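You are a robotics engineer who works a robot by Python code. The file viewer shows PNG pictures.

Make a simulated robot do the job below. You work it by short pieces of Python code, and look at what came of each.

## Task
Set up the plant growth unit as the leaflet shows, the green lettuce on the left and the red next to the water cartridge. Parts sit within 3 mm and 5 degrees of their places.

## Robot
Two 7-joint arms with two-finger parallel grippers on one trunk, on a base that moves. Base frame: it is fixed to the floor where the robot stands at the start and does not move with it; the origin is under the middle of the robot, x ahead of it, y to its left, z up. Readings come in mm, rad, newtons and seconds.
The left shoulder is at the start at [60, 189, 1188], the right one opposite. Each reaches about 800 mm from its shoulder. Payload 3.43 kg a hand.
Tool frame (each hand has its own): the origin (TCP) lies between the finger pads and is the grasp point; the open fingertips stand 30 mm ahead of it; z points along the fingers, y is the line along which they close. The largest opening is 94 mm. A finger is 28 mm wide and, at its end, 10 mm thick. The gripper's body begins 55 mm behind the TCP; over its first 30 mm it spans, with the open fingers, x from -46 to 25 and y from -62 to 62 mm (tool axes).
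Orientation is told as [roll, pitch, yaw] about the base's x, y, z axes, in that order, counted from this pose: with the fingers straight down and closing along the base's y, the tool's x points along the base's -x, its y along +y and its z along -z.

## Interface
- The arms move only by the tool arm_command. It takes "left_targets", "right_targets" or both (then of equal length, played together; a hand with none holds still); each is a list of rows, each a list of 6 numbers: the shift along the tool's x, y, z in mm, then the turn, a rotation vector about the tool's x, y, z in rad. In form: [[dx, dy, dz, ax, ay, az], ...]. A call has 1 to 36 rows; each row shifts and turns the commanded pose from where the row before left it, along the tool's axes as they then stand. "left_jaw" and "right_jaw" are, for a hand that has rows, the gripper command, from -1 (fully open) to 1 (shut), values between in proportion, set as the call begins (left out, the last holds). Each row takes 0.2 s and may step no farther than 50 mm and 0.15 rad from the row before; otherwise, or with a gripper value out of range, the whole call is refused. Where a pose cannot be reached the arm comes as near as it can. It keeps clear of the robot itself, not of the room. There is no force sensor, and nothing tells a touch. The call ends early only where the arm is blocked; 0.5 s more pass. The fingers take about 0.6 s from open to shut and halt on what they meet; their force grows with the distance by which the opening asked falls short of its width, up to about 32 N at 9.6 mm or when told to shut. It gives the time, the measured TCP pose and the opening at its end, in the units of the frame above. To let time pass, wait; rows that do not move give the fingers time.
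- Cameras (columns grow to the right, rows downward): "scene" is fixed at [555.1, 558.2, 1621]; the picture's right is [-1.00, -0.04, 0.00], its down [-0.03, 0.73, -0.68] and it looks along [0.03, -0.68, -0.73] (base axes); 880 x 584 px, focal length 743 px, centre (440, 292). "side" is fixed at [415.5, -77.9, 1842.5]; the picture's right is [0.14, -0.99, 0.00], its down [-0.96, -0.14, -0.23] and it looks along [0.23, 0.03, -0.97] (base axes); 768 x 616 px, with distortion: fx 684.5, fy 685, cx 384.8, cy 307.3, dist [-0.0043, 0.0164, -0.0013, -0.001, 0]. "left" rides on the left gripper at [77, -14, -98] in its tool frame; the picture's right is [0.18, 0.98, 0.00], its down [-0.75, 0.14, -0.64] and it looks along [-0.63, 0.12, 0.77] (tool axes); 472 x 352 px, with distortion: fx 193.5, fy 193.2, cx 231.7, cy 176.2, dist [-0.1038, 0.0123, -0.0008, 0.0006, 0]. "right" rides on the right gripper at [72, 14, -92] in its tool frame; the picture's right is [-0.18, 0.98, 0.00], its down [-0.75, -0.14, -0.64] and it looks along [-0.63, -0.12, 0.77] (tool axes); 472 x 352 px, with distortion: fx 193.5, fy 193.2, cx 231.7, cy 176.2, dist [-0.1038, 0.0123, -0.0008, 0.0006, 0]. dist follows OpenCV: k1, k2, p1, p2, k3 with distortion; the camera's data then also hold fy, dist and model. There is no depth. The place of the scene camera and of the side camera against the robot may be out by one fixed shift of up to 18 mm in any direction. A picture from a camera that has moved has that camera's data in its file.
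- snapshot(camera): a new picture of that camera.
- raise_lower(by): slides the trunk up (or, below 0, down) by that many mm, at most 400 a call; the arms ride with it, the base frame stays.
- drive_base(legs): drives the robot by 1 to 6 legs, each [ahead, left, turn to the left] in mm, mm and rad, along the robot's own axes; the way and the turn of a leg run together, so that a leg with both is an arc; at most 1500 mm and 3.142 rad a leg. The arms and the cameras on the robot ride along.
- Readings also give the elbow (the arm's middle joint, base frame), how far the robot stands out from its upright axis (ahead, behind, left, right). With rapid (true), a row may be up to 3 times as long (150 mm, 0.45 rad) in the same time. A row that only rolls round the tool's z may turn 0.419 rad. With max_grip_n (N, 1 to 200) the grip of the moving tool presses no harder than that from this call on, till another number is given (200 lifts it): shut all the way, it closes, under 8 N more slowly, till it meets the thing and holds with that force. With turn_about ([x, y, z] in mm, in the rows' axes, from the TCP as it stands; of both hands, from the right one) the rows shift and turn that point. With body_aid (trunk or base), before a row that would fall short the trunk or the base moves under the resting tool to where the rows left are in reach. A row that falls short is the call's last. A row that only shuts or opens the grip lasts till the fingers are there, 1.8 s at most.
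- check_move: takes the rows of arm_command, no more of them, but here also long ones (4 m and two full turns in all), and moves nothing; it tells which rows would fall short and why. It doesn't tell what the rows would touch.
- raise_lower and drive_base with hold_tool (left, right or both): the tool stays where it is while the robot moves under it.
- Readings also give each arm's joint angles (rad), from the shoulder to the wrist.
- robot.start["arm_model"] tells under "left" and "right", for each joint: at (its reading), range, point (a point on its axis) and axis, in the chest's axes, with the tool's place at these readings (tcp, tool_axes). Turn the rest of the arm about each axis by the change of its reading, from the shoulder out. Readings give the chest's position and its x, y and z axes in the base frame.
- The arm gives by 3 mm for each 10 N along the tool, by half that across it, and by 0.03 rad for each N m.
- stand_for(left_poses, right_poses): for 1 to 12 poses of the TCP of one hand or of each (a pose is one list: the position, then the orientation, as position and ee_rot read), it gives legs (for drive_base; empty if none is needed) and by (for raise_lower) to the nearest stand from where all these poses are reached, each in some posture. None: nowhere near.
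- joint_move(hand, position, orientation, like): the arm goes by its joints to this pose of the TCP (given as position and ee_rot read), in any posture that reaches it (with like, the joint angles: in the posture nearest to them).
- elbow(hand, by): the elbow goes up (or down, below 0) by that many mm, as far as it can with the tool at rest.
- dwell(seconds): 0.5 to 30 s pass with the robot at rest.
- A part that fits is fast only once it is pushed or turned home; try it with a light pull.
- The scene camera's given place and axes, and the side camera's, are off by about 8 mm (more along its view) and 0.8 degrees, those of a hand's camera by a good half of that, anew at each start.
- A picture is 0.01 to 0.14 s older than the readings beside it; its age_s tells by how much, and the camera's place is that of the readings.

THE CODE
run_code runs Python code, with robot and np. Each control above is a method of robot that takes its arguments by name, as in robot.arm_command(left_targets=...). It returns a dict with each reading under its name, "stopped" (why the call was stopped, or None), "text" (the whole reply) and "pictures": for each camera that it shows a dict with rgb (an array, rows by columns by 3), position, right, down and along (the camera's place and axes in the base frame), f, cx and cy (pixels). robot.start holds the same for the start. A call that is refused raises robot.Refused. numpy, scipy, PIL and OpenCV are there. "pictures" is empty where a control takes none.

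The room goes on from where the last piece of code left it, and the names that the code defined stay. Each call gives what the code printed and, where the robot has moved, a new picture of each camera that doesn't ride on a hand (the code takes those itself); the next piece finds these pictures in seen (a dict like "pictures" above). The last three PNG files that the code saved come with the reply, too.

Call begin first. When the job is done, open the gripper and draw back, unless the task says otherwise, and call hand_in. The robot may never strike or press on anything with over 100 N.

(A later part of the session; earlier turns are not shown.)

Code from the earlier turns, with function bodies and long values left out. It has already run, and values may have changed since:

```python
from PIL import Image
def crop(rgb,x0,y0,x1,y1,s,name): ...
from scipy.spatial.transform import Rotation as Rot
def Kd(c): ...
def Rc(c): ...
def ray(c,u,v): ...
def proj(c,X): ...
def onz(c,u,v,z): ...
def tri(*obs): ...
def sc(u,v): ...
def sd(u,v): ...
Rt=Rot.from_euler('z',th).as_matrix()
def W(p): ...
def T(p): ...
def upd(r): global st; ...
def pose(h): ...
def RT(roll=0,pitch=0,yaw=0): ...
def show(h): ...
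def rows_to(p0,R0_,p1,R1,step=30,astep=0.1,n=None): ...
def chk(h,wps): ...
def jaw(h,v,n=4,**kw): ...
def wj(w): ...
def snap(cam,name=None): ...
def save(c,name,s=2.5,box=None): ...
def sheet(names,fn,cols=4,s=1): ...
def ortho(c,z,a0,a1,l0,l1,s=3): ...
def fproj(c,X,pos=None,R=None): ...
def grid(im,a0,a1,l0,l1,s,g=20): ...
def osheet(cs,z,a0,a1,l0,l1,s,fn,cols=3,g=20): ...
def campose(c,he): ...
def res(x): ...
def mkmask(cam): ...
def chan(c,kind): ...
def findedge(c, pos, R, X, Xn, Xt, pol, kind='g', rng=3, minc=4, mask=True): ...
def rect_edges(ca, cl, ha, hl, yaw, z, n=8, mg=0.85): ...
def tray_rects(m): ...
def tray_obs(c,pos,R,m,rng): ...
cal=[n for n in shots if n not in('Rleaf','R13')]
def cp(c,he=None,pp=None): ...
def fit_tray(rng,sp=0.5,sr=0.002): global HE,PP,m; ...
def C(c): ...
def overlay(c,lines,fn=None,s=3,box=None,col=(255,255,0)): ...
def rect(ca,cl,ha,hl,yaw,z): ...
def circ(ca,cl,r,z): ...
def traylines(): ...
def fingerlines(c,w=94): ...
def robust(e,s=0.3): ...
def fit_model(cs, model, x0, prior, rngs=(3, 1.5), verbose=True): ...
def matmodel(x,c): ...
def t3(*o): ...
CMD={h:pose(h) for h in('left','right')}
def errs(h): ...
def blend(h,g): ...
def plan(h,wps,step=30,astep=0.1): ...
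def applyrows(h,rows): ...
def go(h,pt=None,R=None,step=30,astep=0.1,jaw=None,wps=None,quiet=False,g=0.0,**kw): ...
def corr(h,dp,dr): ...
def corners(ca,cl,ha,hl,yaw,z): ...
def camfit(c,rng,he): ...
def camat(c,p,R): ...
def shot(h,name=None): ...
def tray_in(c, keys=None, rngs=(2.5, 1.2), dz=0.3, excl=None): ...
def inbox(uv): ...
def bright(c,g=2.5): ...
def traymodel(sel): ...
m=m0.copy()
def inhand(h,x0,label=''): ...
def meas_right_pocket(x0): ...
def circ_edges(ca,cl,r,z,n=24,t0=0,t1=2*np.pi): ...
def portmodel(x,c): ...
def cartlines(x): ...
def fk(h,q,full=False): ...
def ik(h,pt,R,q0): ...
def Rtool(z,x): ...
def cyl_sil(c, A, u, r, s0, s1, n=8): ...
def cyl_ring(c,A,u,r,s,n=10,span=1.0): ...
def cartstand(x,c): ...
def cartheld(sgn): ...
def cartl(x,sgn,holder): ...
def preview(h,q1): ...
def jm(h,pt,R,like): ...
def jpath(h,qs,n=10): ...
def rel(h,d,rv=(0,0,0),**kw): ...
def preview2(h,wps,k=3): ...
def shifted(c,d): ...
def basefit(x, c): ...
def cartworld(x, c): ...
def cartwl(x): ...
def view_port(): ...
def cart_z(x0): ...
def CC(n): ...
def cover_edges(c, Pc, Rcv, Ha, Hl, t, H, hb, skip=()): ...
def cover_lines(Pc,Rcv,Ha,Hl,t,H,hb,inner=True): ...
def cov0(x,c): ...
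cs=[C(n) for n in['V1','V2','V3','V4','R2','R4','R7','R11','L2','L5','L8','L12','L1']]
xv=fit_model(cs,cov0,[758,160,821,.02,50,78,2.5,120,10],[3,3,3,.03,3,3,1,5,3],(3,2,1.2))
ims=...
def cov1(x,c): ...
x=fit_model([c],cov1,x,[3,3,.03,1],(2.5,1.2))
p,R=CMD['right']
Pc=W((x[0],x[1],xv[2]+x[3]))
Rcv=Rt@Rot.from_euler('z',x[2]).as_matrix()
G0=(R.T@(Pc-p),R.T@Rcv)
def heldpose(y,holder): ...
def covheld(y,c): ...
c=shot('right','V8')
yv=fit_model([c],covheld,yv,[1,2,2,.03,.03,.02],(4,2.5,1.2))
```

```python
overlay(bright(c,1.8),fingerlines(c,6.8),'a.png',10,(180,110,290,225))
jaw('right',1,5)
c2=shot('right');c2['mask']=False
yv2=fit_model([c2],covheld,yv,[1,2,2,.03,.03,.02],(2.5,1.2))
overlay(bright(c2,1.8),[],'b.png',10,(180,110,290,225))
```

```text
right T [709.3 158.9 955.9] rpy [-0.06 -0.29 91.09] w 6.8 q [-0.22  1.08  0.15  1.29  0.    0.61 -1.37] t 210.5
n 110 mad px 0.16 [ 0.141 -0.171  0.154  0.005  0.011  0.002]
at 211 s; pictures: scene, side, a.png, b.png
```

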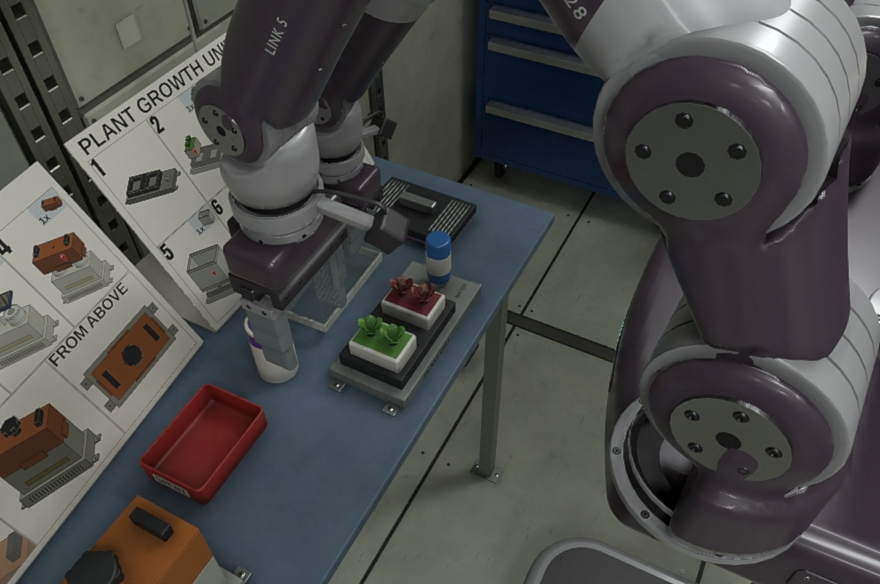

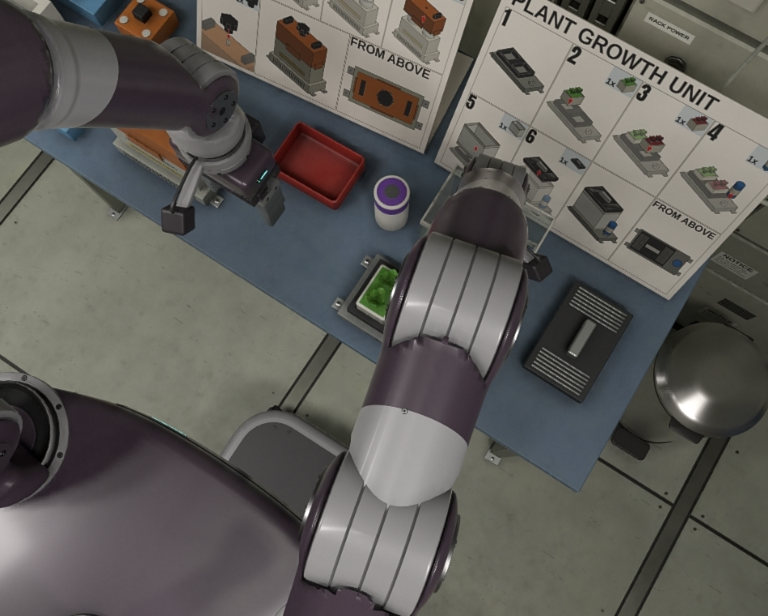

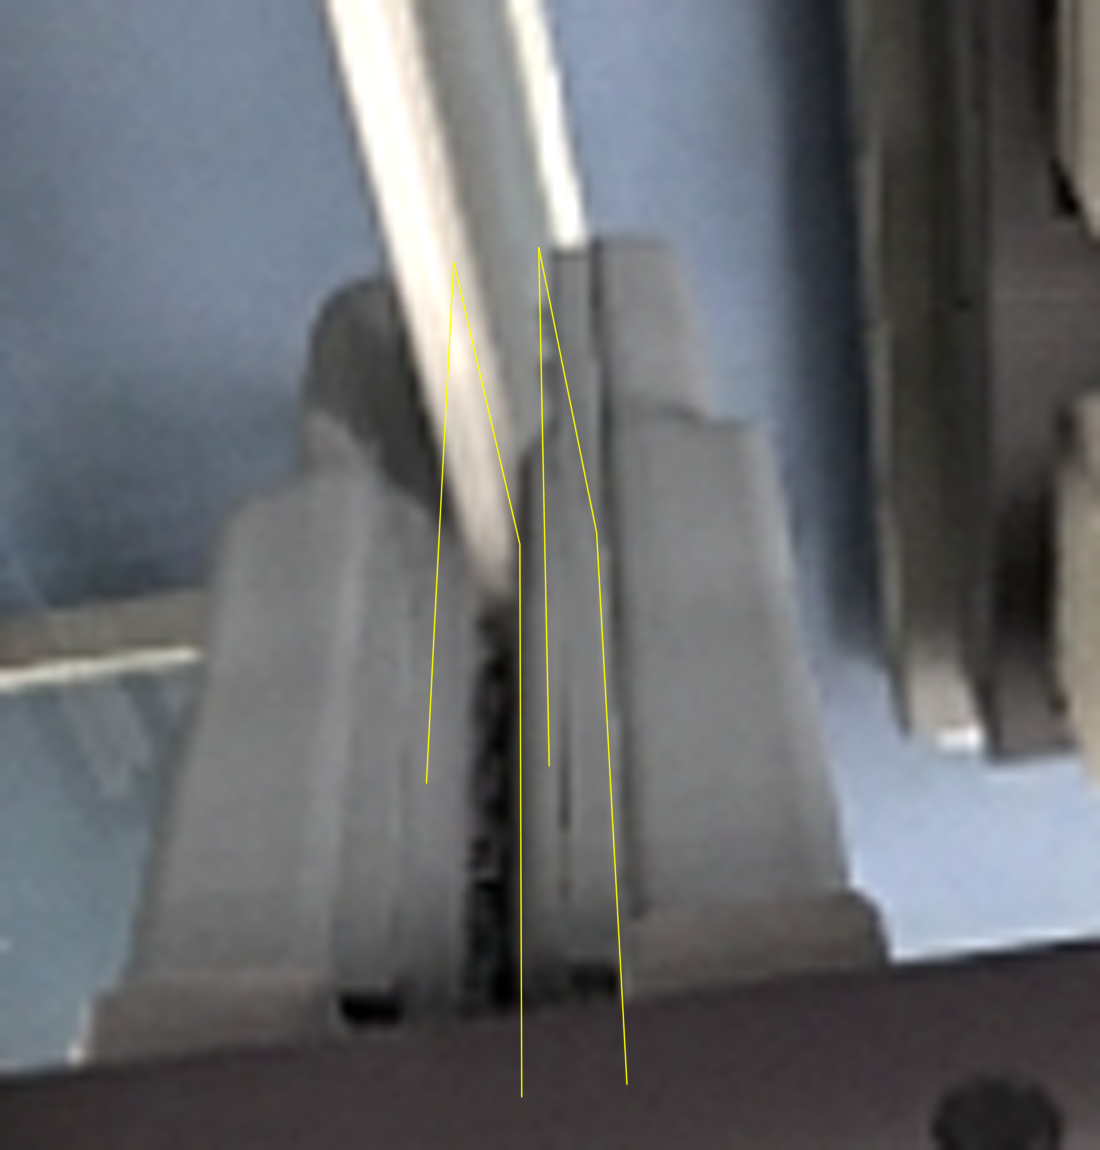

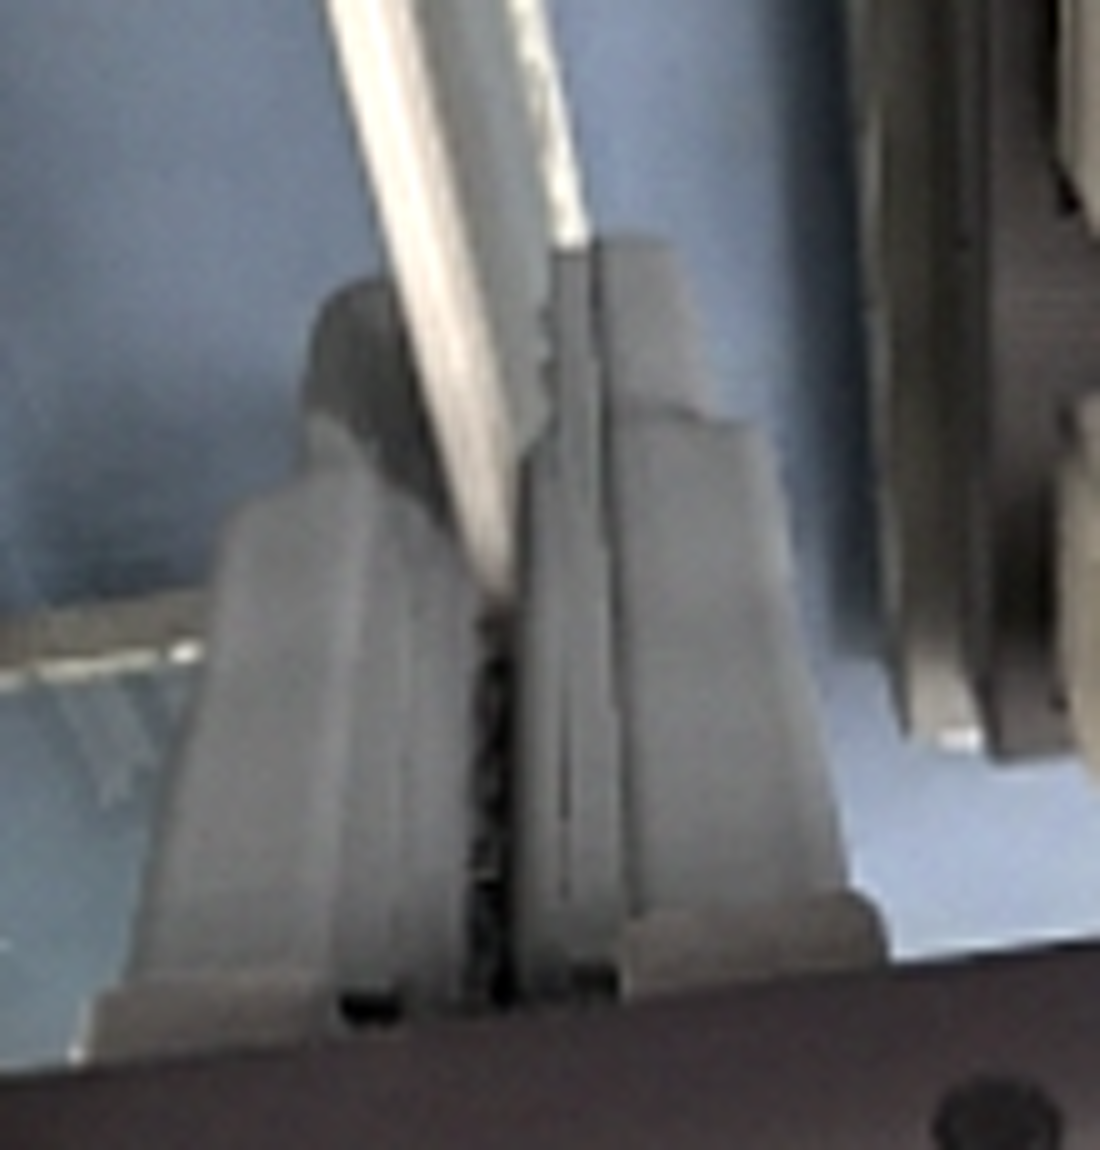

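```python
for i in range(2):
    upd(robot.dwell(seconds=3))
    c2=shot('right');c2['mask']=False
    yv2=fit_model([c2],covheld,yv2,[1,2,2,.03,.03,.02],(2.5,1.2))
```

```text
n 106 mad px 0.15 [ 0.146 -0.15   0.122  0.004  0.014  0.002]
n 110 mad px 0.16 [ 0.157 -0.156  0.044  0.004  0.015  0.002]
at 217 s; pictures: scene, side
```

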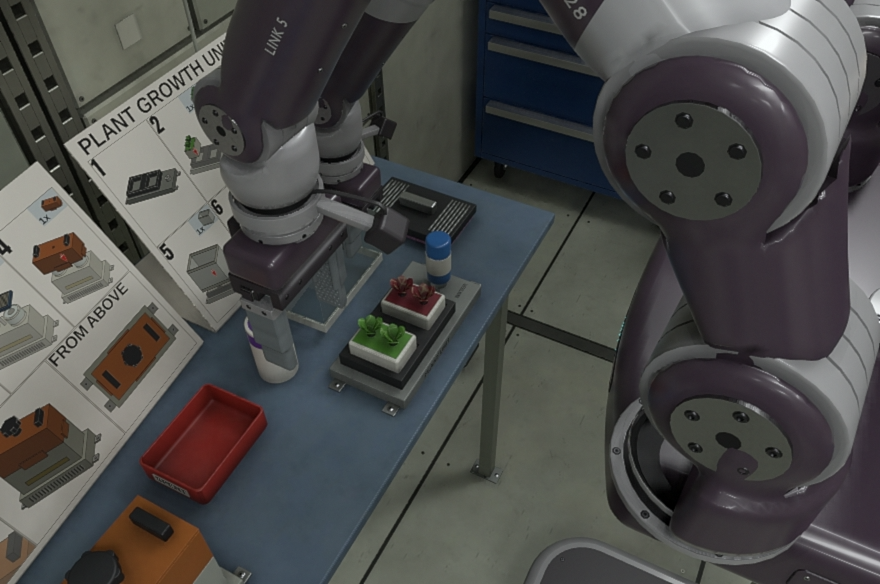

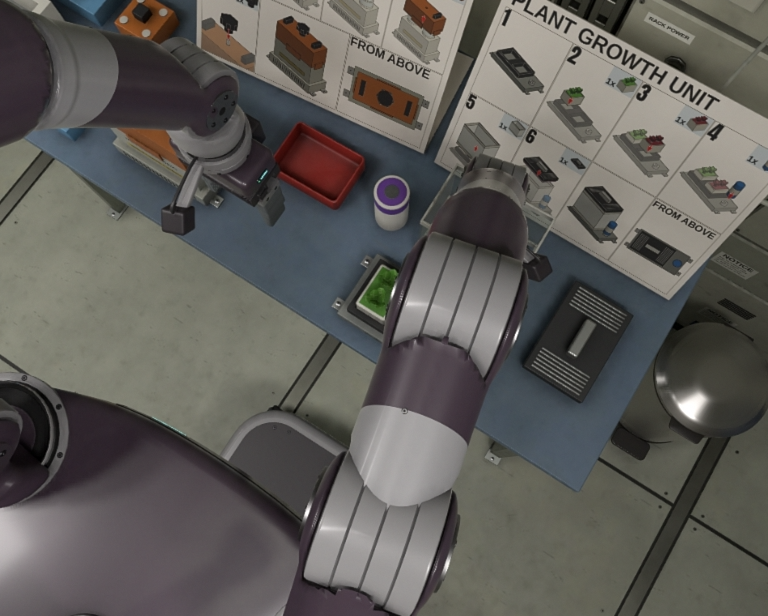

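```python
a0=T(CMD['right'][0])[0]
go('right',(a0,159.6,936),step=5)
jaw('right',wj(24),4)
go('right',(a0,159.6,914),step=8)
c=shot('right','V9');c['mask']=False
x=fit_model([c],cov1,x,[3,3,.03,1],(3,2,1.2))
go('right',(x[0]-48.3,x[1]-48.3*x[2],914),RT(0,0,90+np.degrees(x[2])),jaw=wj(12))
jaw('right',1,6,max_grip_n=32)
p,R=CMD['right'];Pc=W((x[0],x[1],xv[2]+x[3]));Rcv=Rt@Rot.from_euler('z',x[2]).as_matrix()
G0=(R.T@(Pc-p),R.T@Rcv)
c=shot('right');c['mask']=False
yv=fit_model([c],covheld,np.zeros(6),[1,2,2,.03,.03,.02],(2.5,1.2))
pp=T(p);go('right',(pp[0],pp[1],934),step=7)
for i in range(2):
    c=shot('right');c['mask']=False
    yv=fit_model([c],covheld,yv,[1,2,2,.03,.03,.02],(3,2,1.2))
    if i==0:upd(robot.dwell(seconds=4))
overlay(c,cover_lines(*heldpose(yv,c['tool']),*xv[4:]),'a.png',4,(0,0,400,240))
```

```text
right T [711.  159.8 937.1] rpy [-0.29 -0.17 91.09] w 6.8 q [-0.22  1.13  0.15  1.25 -0.    0.59 -1.36] t 217.8
    err [2.4 0.2 1.1] [ 0.18 -0.28 -0.01]
right T [710.9 160.3 937. ] rpy [-0.17 -0.17 91.09] w 24.2 q [-0.22  1.14  0.15  1.25  0.    0.6  -1.37] t 218.9
right T [710.3 160.6 915.5] rpy [-0.17 -0.17 91.09] w 24.2 q [-0.22  1.19  0.16  1.21 -0.    0.58 -1.36] t 219.9
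    err [1.7 1.  1.5] [ 0.18 -0.17 -0.01]
n 115 mad px 0.2 [757.435 159.436   0.023  -0.304]
right T [711.  158.3 915.7] rpy [-0.06 -0.29 91.09] w 12.1 q [-0.21  1.19  0.16  1.21  0.    0.58 -1.37] t 220.7
    err [ 1.9 -0.1  1.7] [ 0.29 -0.05 -0.2 ]
right T [710.7 157.8 915.3] rpy [-0.06 -0.23 91.15] w 6.9 q [-0.21  1.2   0.16  1.2   0.    0.58 -1.37] t 222.3
n 92 mad px 0.17 [0.164 0.587 0.459 0.    0.002 0.004]
right T [710.5 158.6 935. ] rpy [ 0.06 -0.23 91.15] w 6.9 q [-0.21  1.14  0.16  1.24  0.    0.6  -1.38] t 223.4
    err [1.4 0.2 1. ] [ 0.23  0.06 -0.14]
n 98 mad px 0.17 [ 0.134  0.566  0.57  -0.001  0.003  0.002]
n 86 mad px 0.14 [ 0.027  0.55   0.703 -0.001  0.004  0.002]
at 227 s; pictures: scene, side, a.png
```

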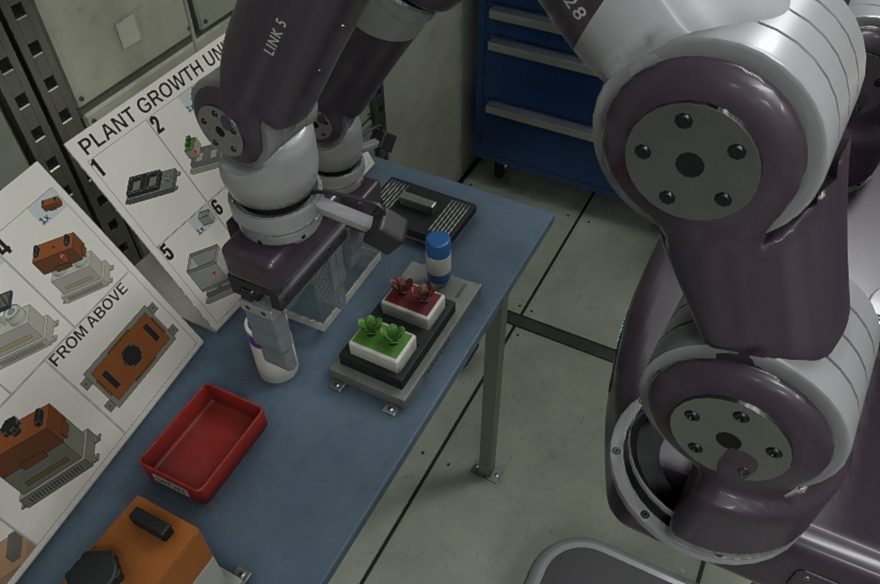

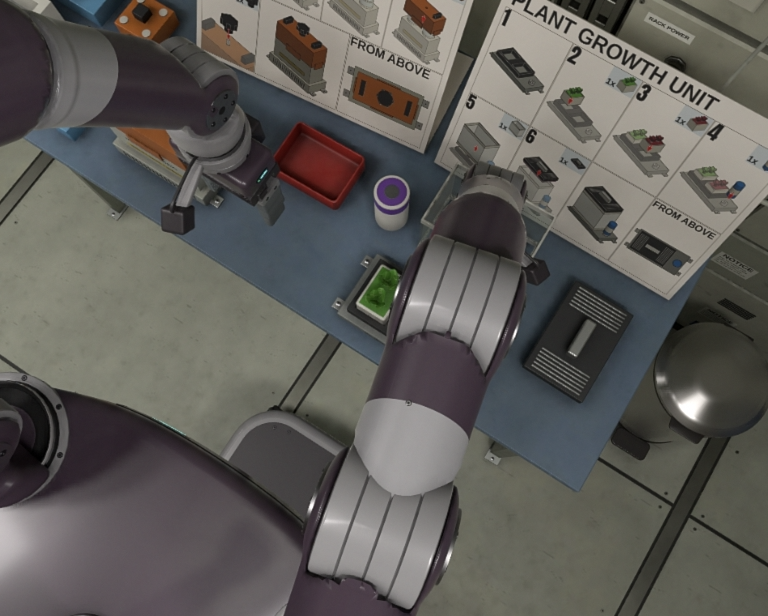

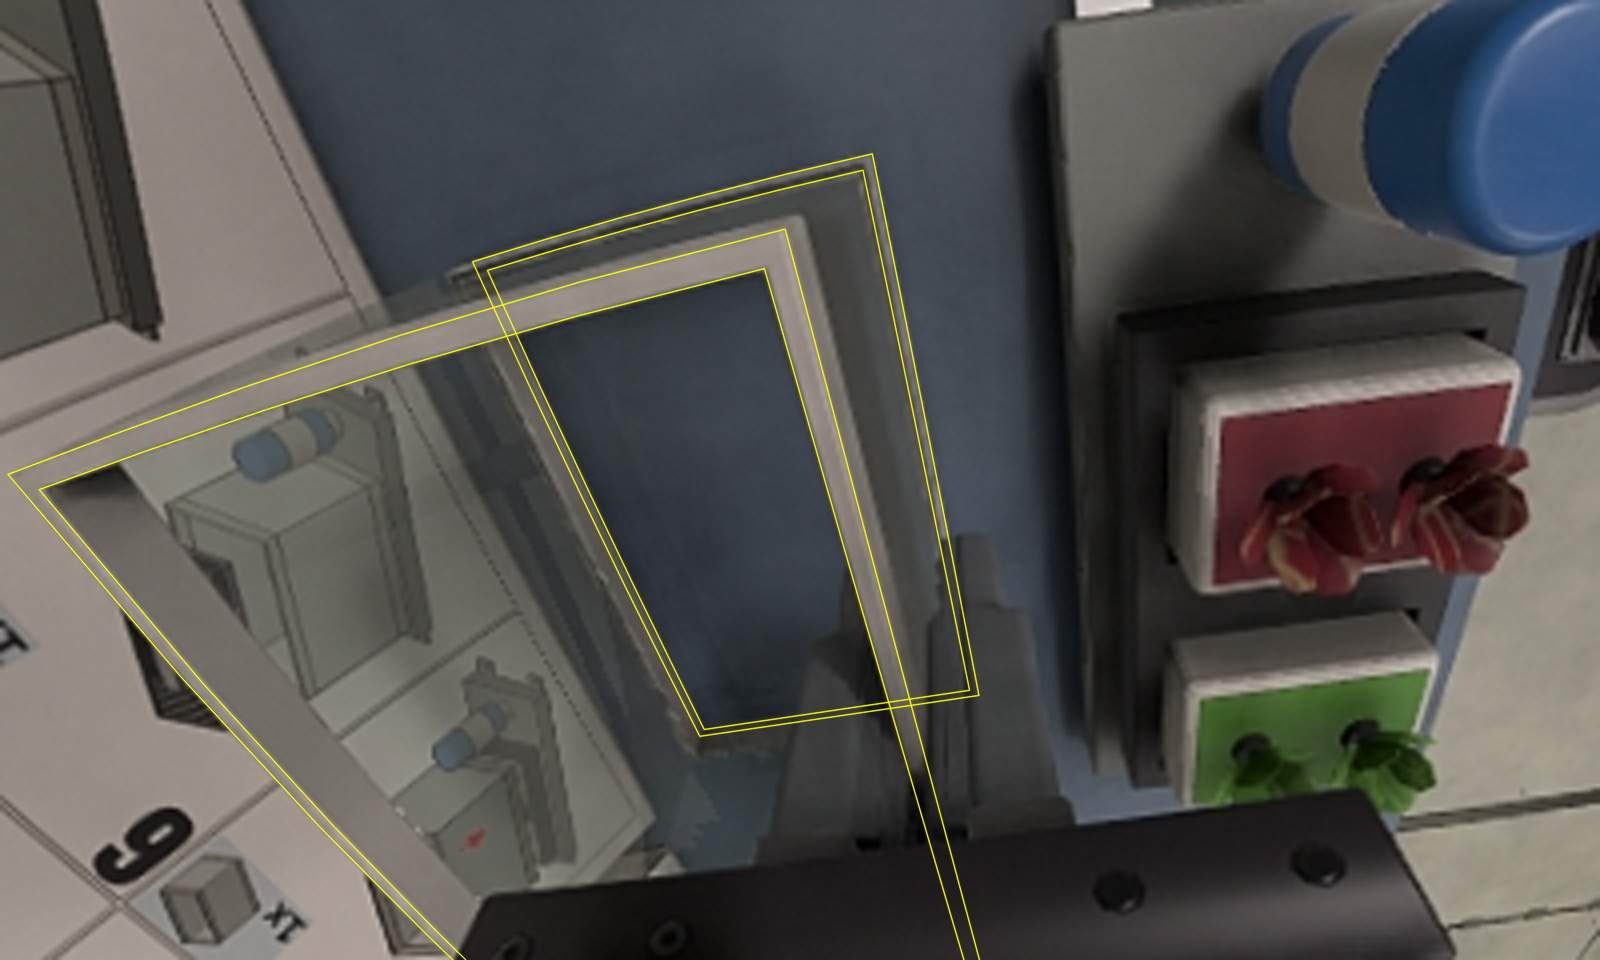

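```python
def cover_to(ca,cl,z,yaw,y):
    Pg,Rg=heldpose(y,(np.zeros(3),np.eye(3)))
    Rc_=Rt@Rot.from_euler('z',yaw).as_matrix();R=Rc_@Rg.T
    return T(W((ca,cl,z))-R@Pg),R
go('right',(pp[0],pp[1],1045),step=20)
pt,R=cover_to(m[0],m[1],950,m[2],yv);print(pt)
go('right',pt,R,step=15,g=.4)
go('right',*cover_to(m[0],m[1],925,m[2],yv),step=10,g=.3)
c=shot('right','W1');c['mask']=False
yv=fit_model([c],covheld,yv,[1,2,2,.03,.03,.02],(3,2,1.2))
overlay(c,cover_lines(*heldpose(yv,c['tool']),*xv[4:])[::2]+traylines()[:1],'a.png',5,(60,0,340,220))
```

```text
right T [ 708.9  158.8 1045.3] rpy [ 0.06 -0.23 91.15] w 6.9 q [-0.22  0.89  0.12  1.37  0.    0.76 -1.37] t 229.1
    err [-0.2  0.5  0.3] [ 0.23  0.06 -0.14]
[ 565.718  198.459 1044.164]
right T [ 566.4  197.7 1044.8] rpy [-0.52 -0.06 89.43] w 6.9 q [-0.41  0.52  0.32  1.88 -0.01  0.4  -1.14] t 231.6
    err [ 0.7 -0.7  0.6] [-0.   -0.27 -0.15]
right T [ 566.4  197.3 1021.3] rpy [-0.29 -0.11 89.43] w 6.9 q [-0.41  0.59  0.34  1.86 -0.01  0.35 -1.14] t 232.6
    err [ 0.7 -1.2  2.1] [ 0.06 -0.05 -0.15]
n 109 mad px 0.09 [ 0.042  0.549  0.649 -0.001  0.004  0.003]
at 233 s; pictures: scene, side, a.png
```

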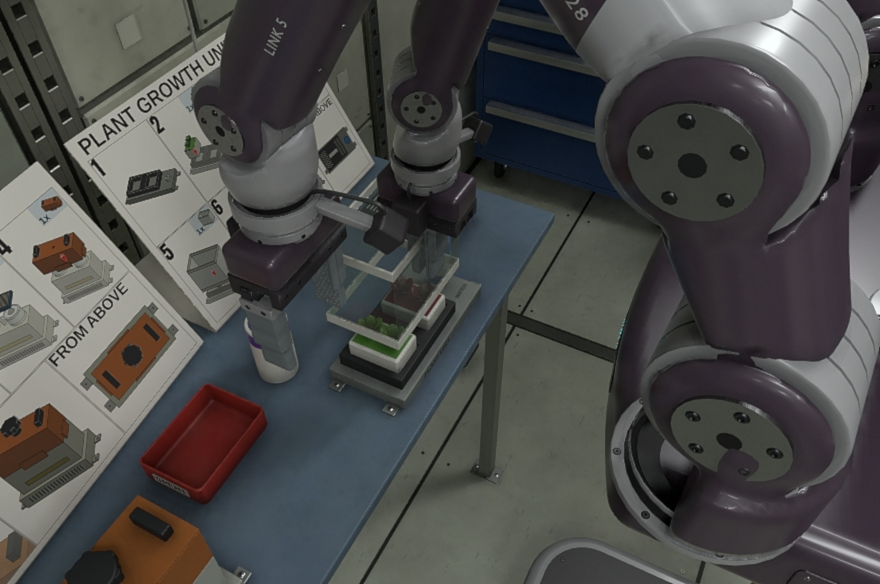

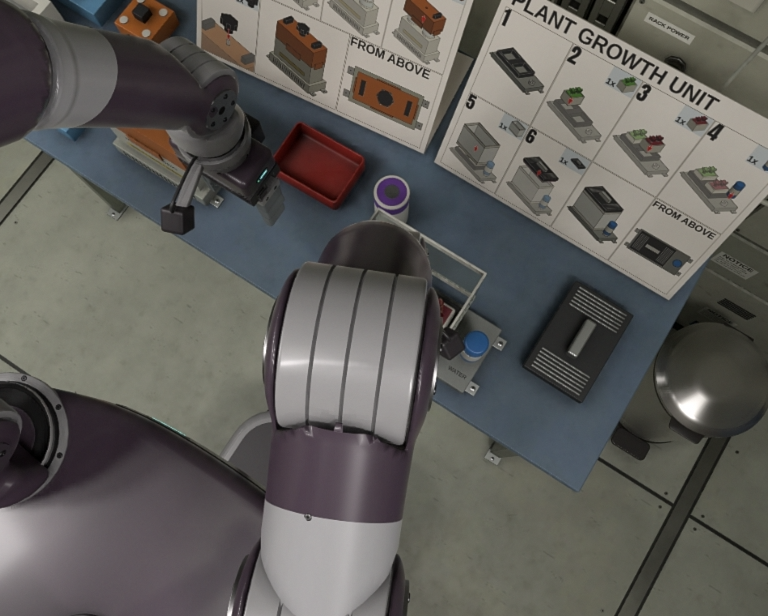

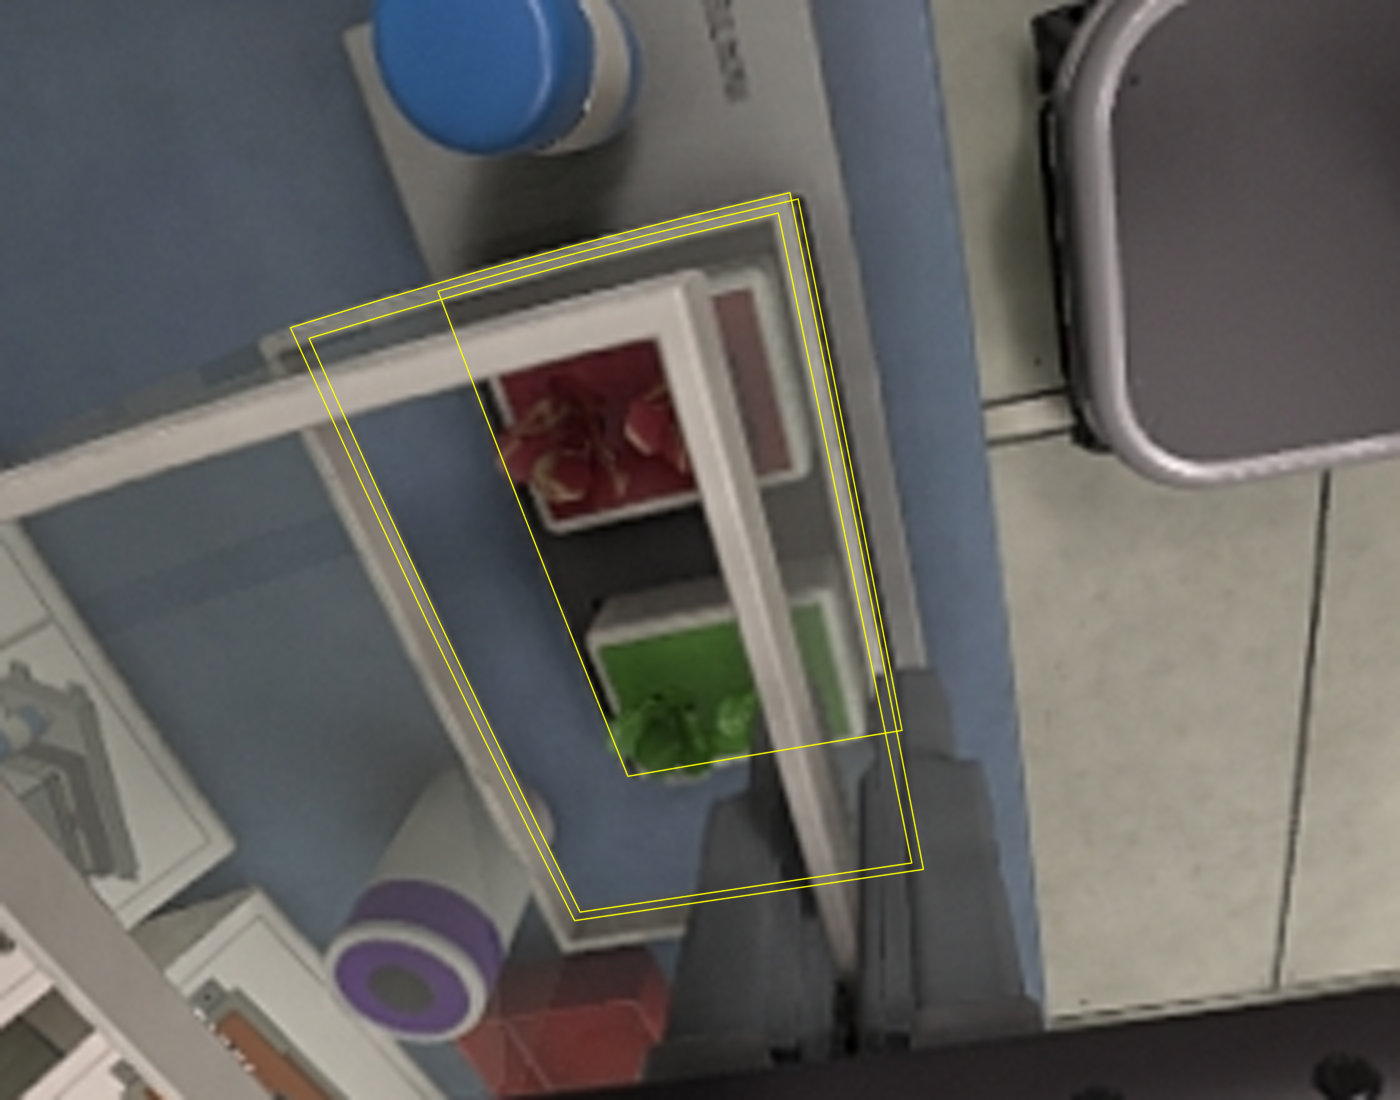

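```python
def base_edges(c,xb,off=(0,0,0),only=None,dyaw=0):
    out=[]
    for i,(X,n,t) in enumerate(rect_edges(xb[0]+off[0],xb[1]+off[1],xb[2],xb[3],m[2]+dyaw,xb[4]+off[2],20,.92)):
        v=c['position']-X.mean(0);ok=(v@n/v[2]<0.1) and (only is None or i in only)
        out.append((X,X+n,X+t,-1,'r',8 if ok else None))
    return out
xb=fit_model([C(n) for n in cal],lambda x,c:base_edges(c,x),[614,174,55,111,839.7],[3,3,3,3,1],(3,2,1.2))
go('right',*cover_to(m[0],m[1],890,m[2],yv),step=10)
go('right',*cover_to(m[0],m[1],869,m[2],yv),step=7)
chk('left',[((600,400,1000),RT(0,0,-90))])
go('left',(600,420,1060),RT(0,0,-80),astep=.13,g=.5,jaw=-1)
go('left',(600,370,960),RT(0,0,-80),g=.5)
cr=shot('right','W2');cr['mask']=False;cl=shot('left','W2L')
yv=fit_model([cr],covheld,yv,[1,2,2,.03,.03,.02],(3,2,1.2))
L=cover_lines(*heldpose(yv,cr['tool']),*xv[4:])[::2]+traylines()[:1]+[rect(xb[0],xb[1],xb[2],xb[3],m[2],xb[4])]
overlay(cr,L,'a.png',6,(90,0,330,200));overlay(cl,L,'b.png',6,(120,40,360,220))
```

```text
n 897 mad px 0.18 [613.639 174.273  55.854 110.611 837.715]
right T [566.  199.5 983.2] rpy [-0.29 -0.11 89.43] w 6.9 q [-0.41  0.68  0.37  1.81 -0.01  0.27 -1.13] t 233.8
    err [ 0.3  1.1 -1. ] [ 0.07 -0.09 -0.13]
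right T [567.2 199.6 961.2] rpy [-0.23 -0.11 89.43] w 6.9 q [-0.41  0.74  0.38  1.78 -0.01  0.23 -1.14] t 234.8
    err [ 1.5  1.2 -2. ] [ 0.07 -0.03 -0.13]
every row is in reach
left T [ 599.9  420.  1059.4] rpy [  0.11   0.06 -79.99] w 93.8 q [-0.03  0.51  0.3   1.88  0.    0.45 -1.37] t 237.6
    err [-0.1  0.  -0.6] [ 0.08 -0.1   0.01]
left T [600.6 370.2 962.3] rpy [  0.17   0.06 -79.94] w 93.8 q [-0.17  0.76  0.38  1.73  0.    0.26 -1.23] t 239.7
    err [0.6 0.2 2.3] [ 0.09 -0.16  0.06]
n 94 mad px 0.16 [ 0.162  0.574  0.5   -0.     0.002  0.003]
at 240 s; pictures: scene, side, a.png, b.png
```

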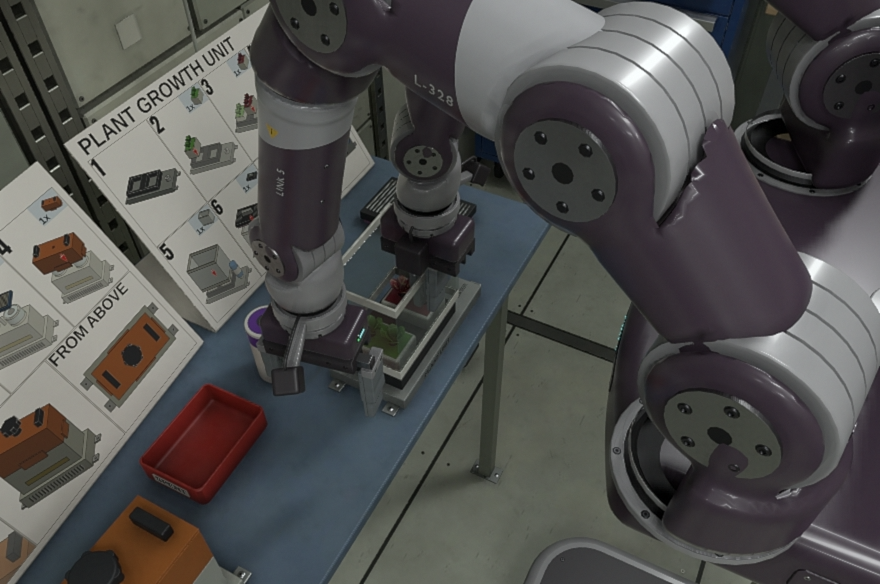

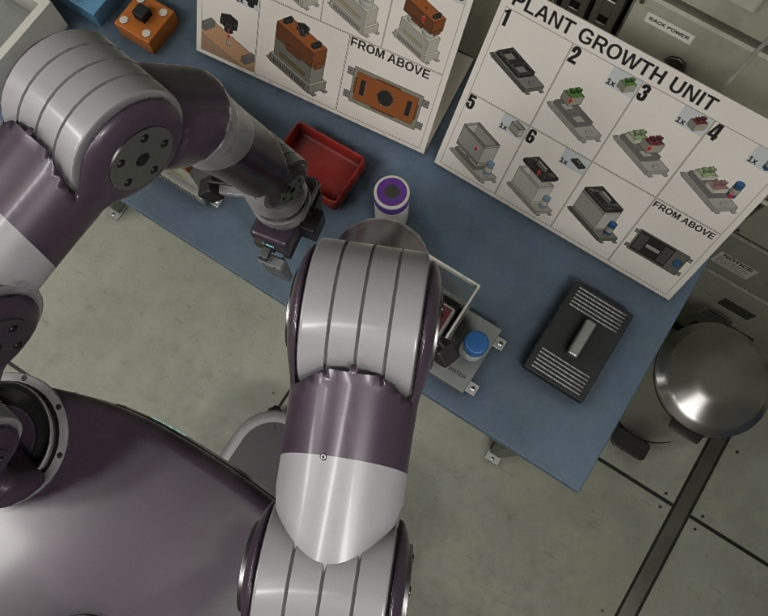

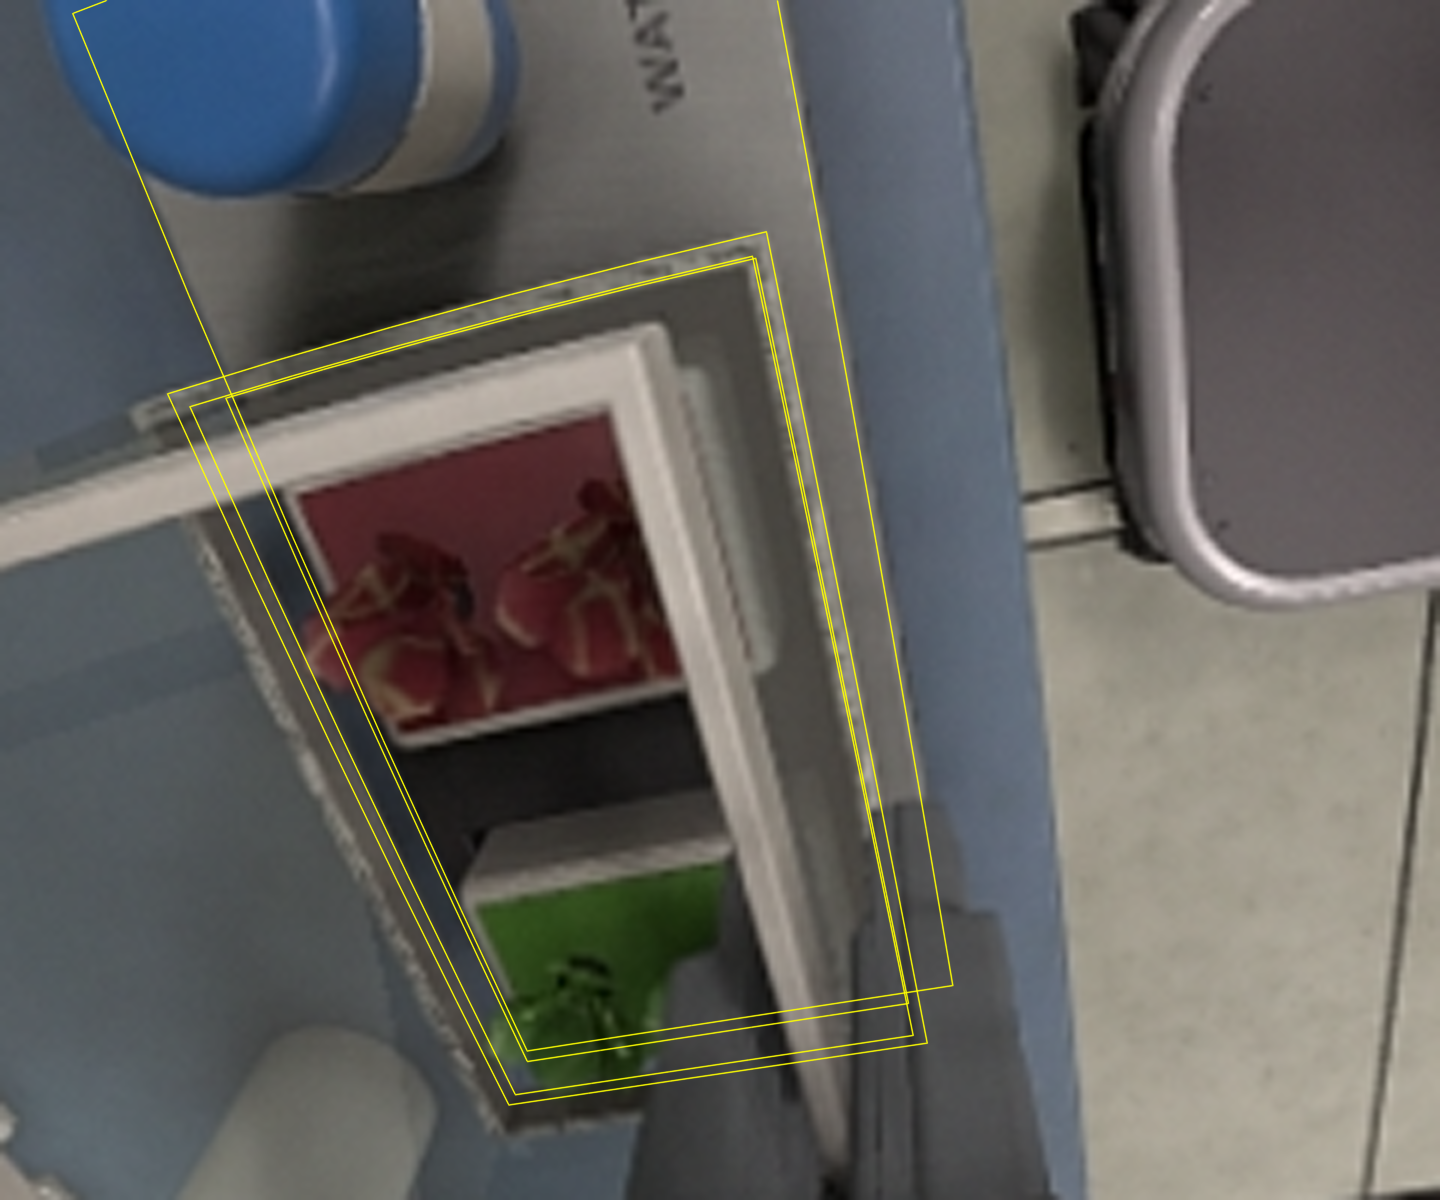

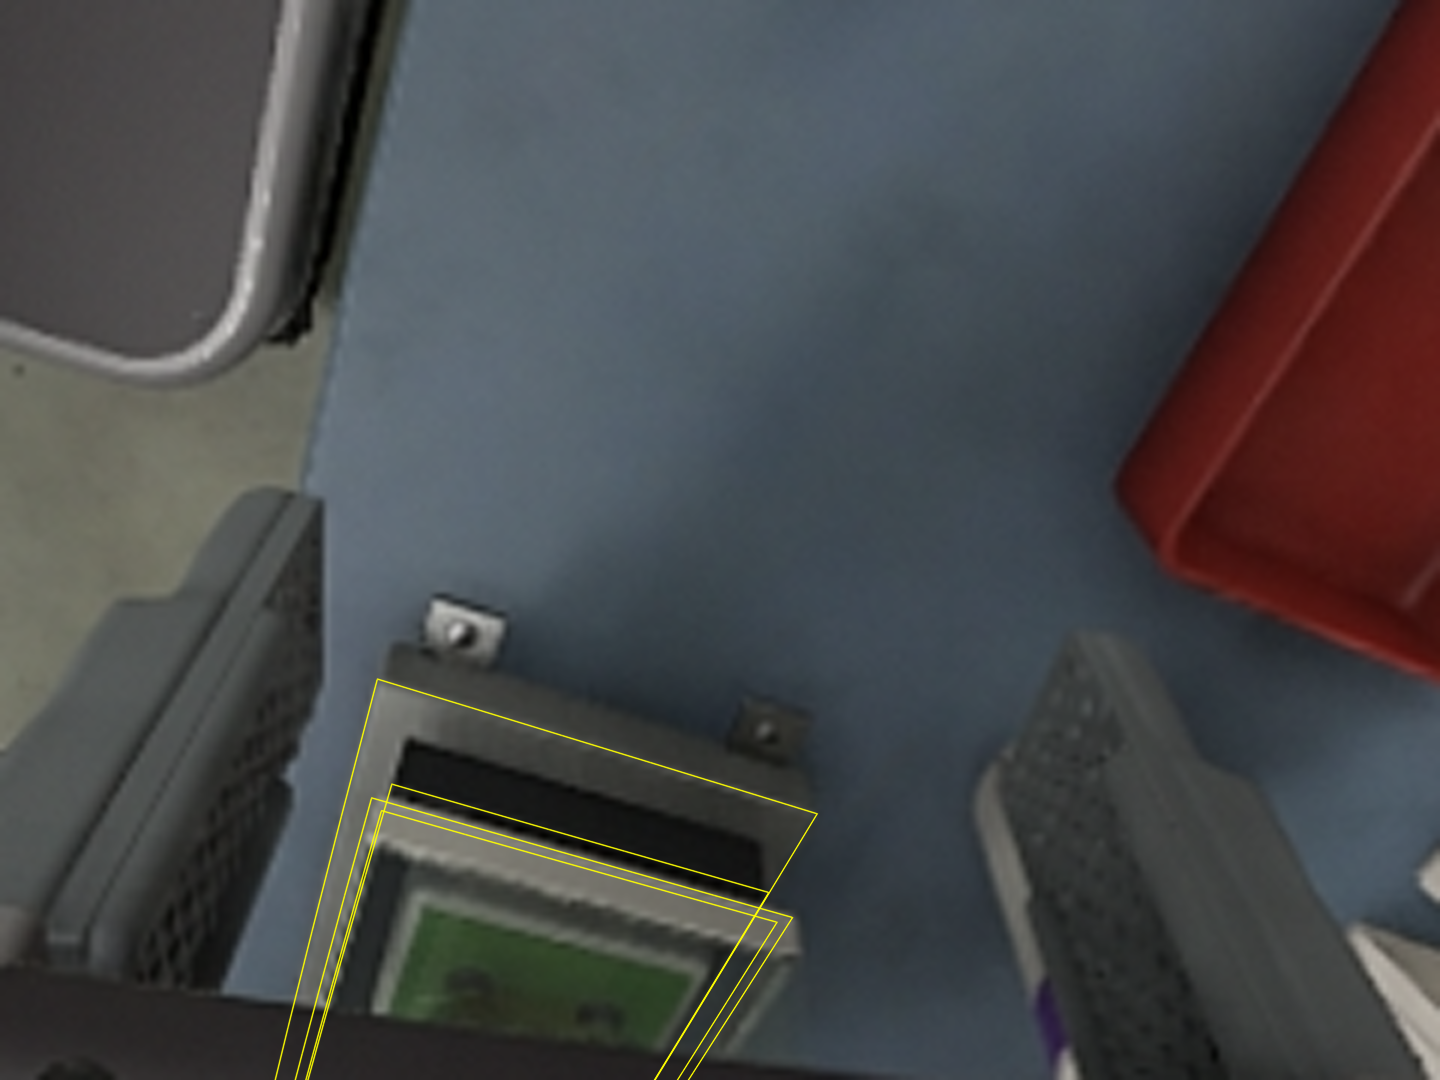

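```python
def tray_out(c,off,dyaw=0):
    q=m.copy();q[0]+=off[0];q[1]+=off[1];q[3]+=off[2];q[4]+=off[2];q[2]+=dyaw;o=tray_rects(q);out=[]
    for i in range(4):
        X,n,t=o['outt'][i];v=c['position']-X.mean(0);f=v@n/v[2]
        if f>0.1:X,n,t=o['outb'][i]
        out.append((X,X+n,X+t,1,'g',8 if(f<-.02 or f>.1) else None))
    return out
def mats(c,g,r_,off=(0,0,0)):
    return matmodel([g[0]+off[0],g[1]+off[1],g[2],g[3]+off[2],31.95,20.95],c)+matmodel([r_[0]+off[0],r_[1]+off[1],r_[2],r_[3]+off[2],31.95,20.95],c)
cs=[]
for n in['P1','P2R','V1','V3','V4','V5','V6','G5','Rd5']:
    c=C(n);c['mask']=False
    o=fit_model([c],lambda x,c:tray_out(c,x)+base_edges(c,xb,x),[0,0,0],[2,2,1],(2.5,1.2))
    cs.append(shifted(c,o))
xm=fit_model([c for i,c in enumerate(cs) if i!=7],lambda x,c:mats(c,x[:4],x[4:]),[614,237.7,-.003,880.5,613.7,159.7,-.003,880.5],[3,3,.03,2]*2,(2,1.2))
print('pockets',m[0]+.005*m[9],m[1]+m[9],m[0]-.005*m[9],m[1]-m[9])
def anchor(c,x0=(0,0,0,0)):
    return fit_model([c],lambda x,c:mats(c,xm[:4],xm[4:],x)+base_edges(c,xb,x,only=(0,1),dyaw=x[3]),x0,[3,3,2,.01],(2.5,1.2))
o=anchor(cr);print([(a[0],a[1].sum()) for a in fit_model.O[0]])
Pc,Rv=heldpose(yv,cr['tool']);print('cover rel tray',T(Pc)-o[:3]-[m[0],m[1],m[3]],Rot.from_matrix(Rt.T@Rv).as_rotvec(),m[2]+o[3])
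overlay(shifted(cr,o[:3]),[rect(xm[0],xm[1],32,21,xm[2],xm[3]),rect(xm[4],xm[5],32,21,xm[6],xm[7]),rect(xb[0],xb[1],xb[2],xb[3],m[2],xb[4])],'a.png',6,(90,0,330,200))
```

```text
n 58 mad px 0.09 [-0.596 -0.571  0.155]
n 56 mad px 0.18 [-0.632 -0.323  0.059]
n 52 mad px 0.22 [ 0.582 -0.279 -0.646]
n 30 mad px 0.12 [ 0.579 -0.388 -0.182]
n 18 mad px 0.34 [ 0.373 -0.756 -0.16 ]
n 29 mad px 0.23 [-1.188 -0.909 -0.97 ]
n 26 mad px 0.15 [-0.346 -2.334  0.205]
n 60 mad px 0.2 [-1.268 -2.606 -0.115]
n 77 mad px 0.12 [-1.713  1.48  -0.869]
n 556 mad px 0.23 [614.179 238.509   0.001 879.108 613.05  160.1     0.002 878.959]
pockets 614.2537298551516 238.02817691121643 613.8610607723716 159.49436035521282
n 67 mad px 0.19 [-0.987 -0.07   0.656  0.001]
[(0, np.int64(6)), (3, np.int64(10)), (4, np.int64(5)), (5, np.int64(4)), (6, np.int64(10)), (7, np.int64(10)), (8, np.int64(9)), (9, np.int64(13))]
cover rel tray [ 1.203  0.118 10.047] [ 0.    -0.001 -0.005] -0.0037236438636700994
at 240 s; pictures: a.png
```

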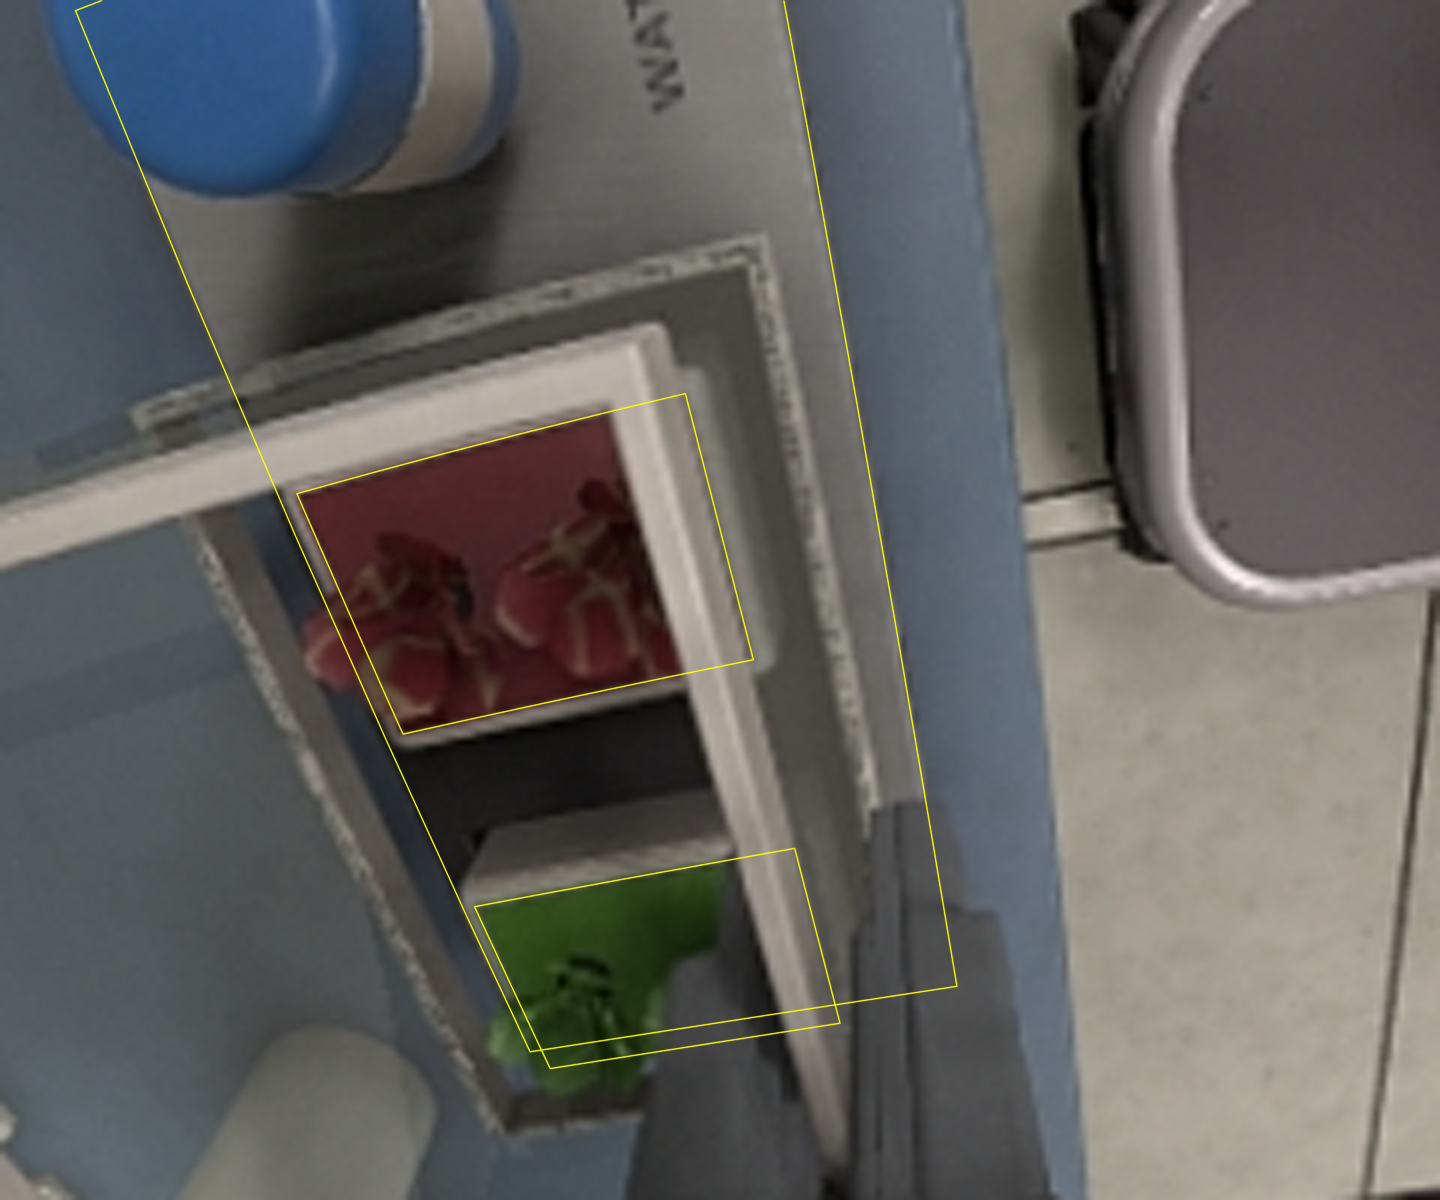

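```python
ca_,cl_=m[0]-1.0,m[1]-.1
go('right',*cover_to(ca_,cl_,863,m[2],yv),step=5)
def both(tag):
    global yv
    cr=shot('right');cr['mask']=False;cl=shot('left')
    yv=fit_model([cr],covheld,yv,[1,2,2,.03,.03,.02],(3,2,1.2))
    o=anchor(cr);Pc,Rv=heldpose(yv,cr['tool']);rel_=T(Pc)-o[:3]-[m[0],m[1],m[3]]
    print(tag,'cover rel tray',rel_,Rot.from_matrix(Rt.T@Rv).as_rotvec())
    return cr,cl,rel_,Rv
cr,cl,rl,Rv=both('z863')
o=fit_model([cl],lambda x,c:tray_out(c,x)[2:3]+base_edges(c,xb,x)+mats(c,xm[:4],xm[4:],x)[:4],[0,0,0],[2,2,1],(2.5,1.2))
cl2=shifted(cl,o)
L=cover_lines(W(rl+[m[0],m[1],m[3]]),Rv,*xv[4:])[:1]+[rect(m[0],m[1],m[5],m[6],m[2],m[4]),rect(m[0],m[1],m[5],m[6],m[2],m[3])]
overlay(cl2,L,'b.png',14,(170,150,270,215));overlay(bright(cl2,1.5),[],'c.png',14,(170,150,270,215))
```

```text
right T [564.9 198.5 957.5] rpy [-0.29 -0.11 89.43] w 6.9 q [-0.41  0.76  0.39  1.78 -0.01  0.22 -1.13] t 240.4
    err [0.3 0.1 0.1] [ 0.08 -0.14 -0.12]
n 93 mad px 0.14 [ 0.026  0.536  0.526 -0.     0.003  0.003]
n 63 mad px 0.2 [ 0.032 -0.378  0.805 -0.005]
z863 cover rel tray [-1.171  0.285  4.022] [ 0.     0.    -0.004]
n 42 mad px 0.07 [ 0.436 -0.337 -0.81 ]
at 240 s; pictures: scene, side, b.png, c.png
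```

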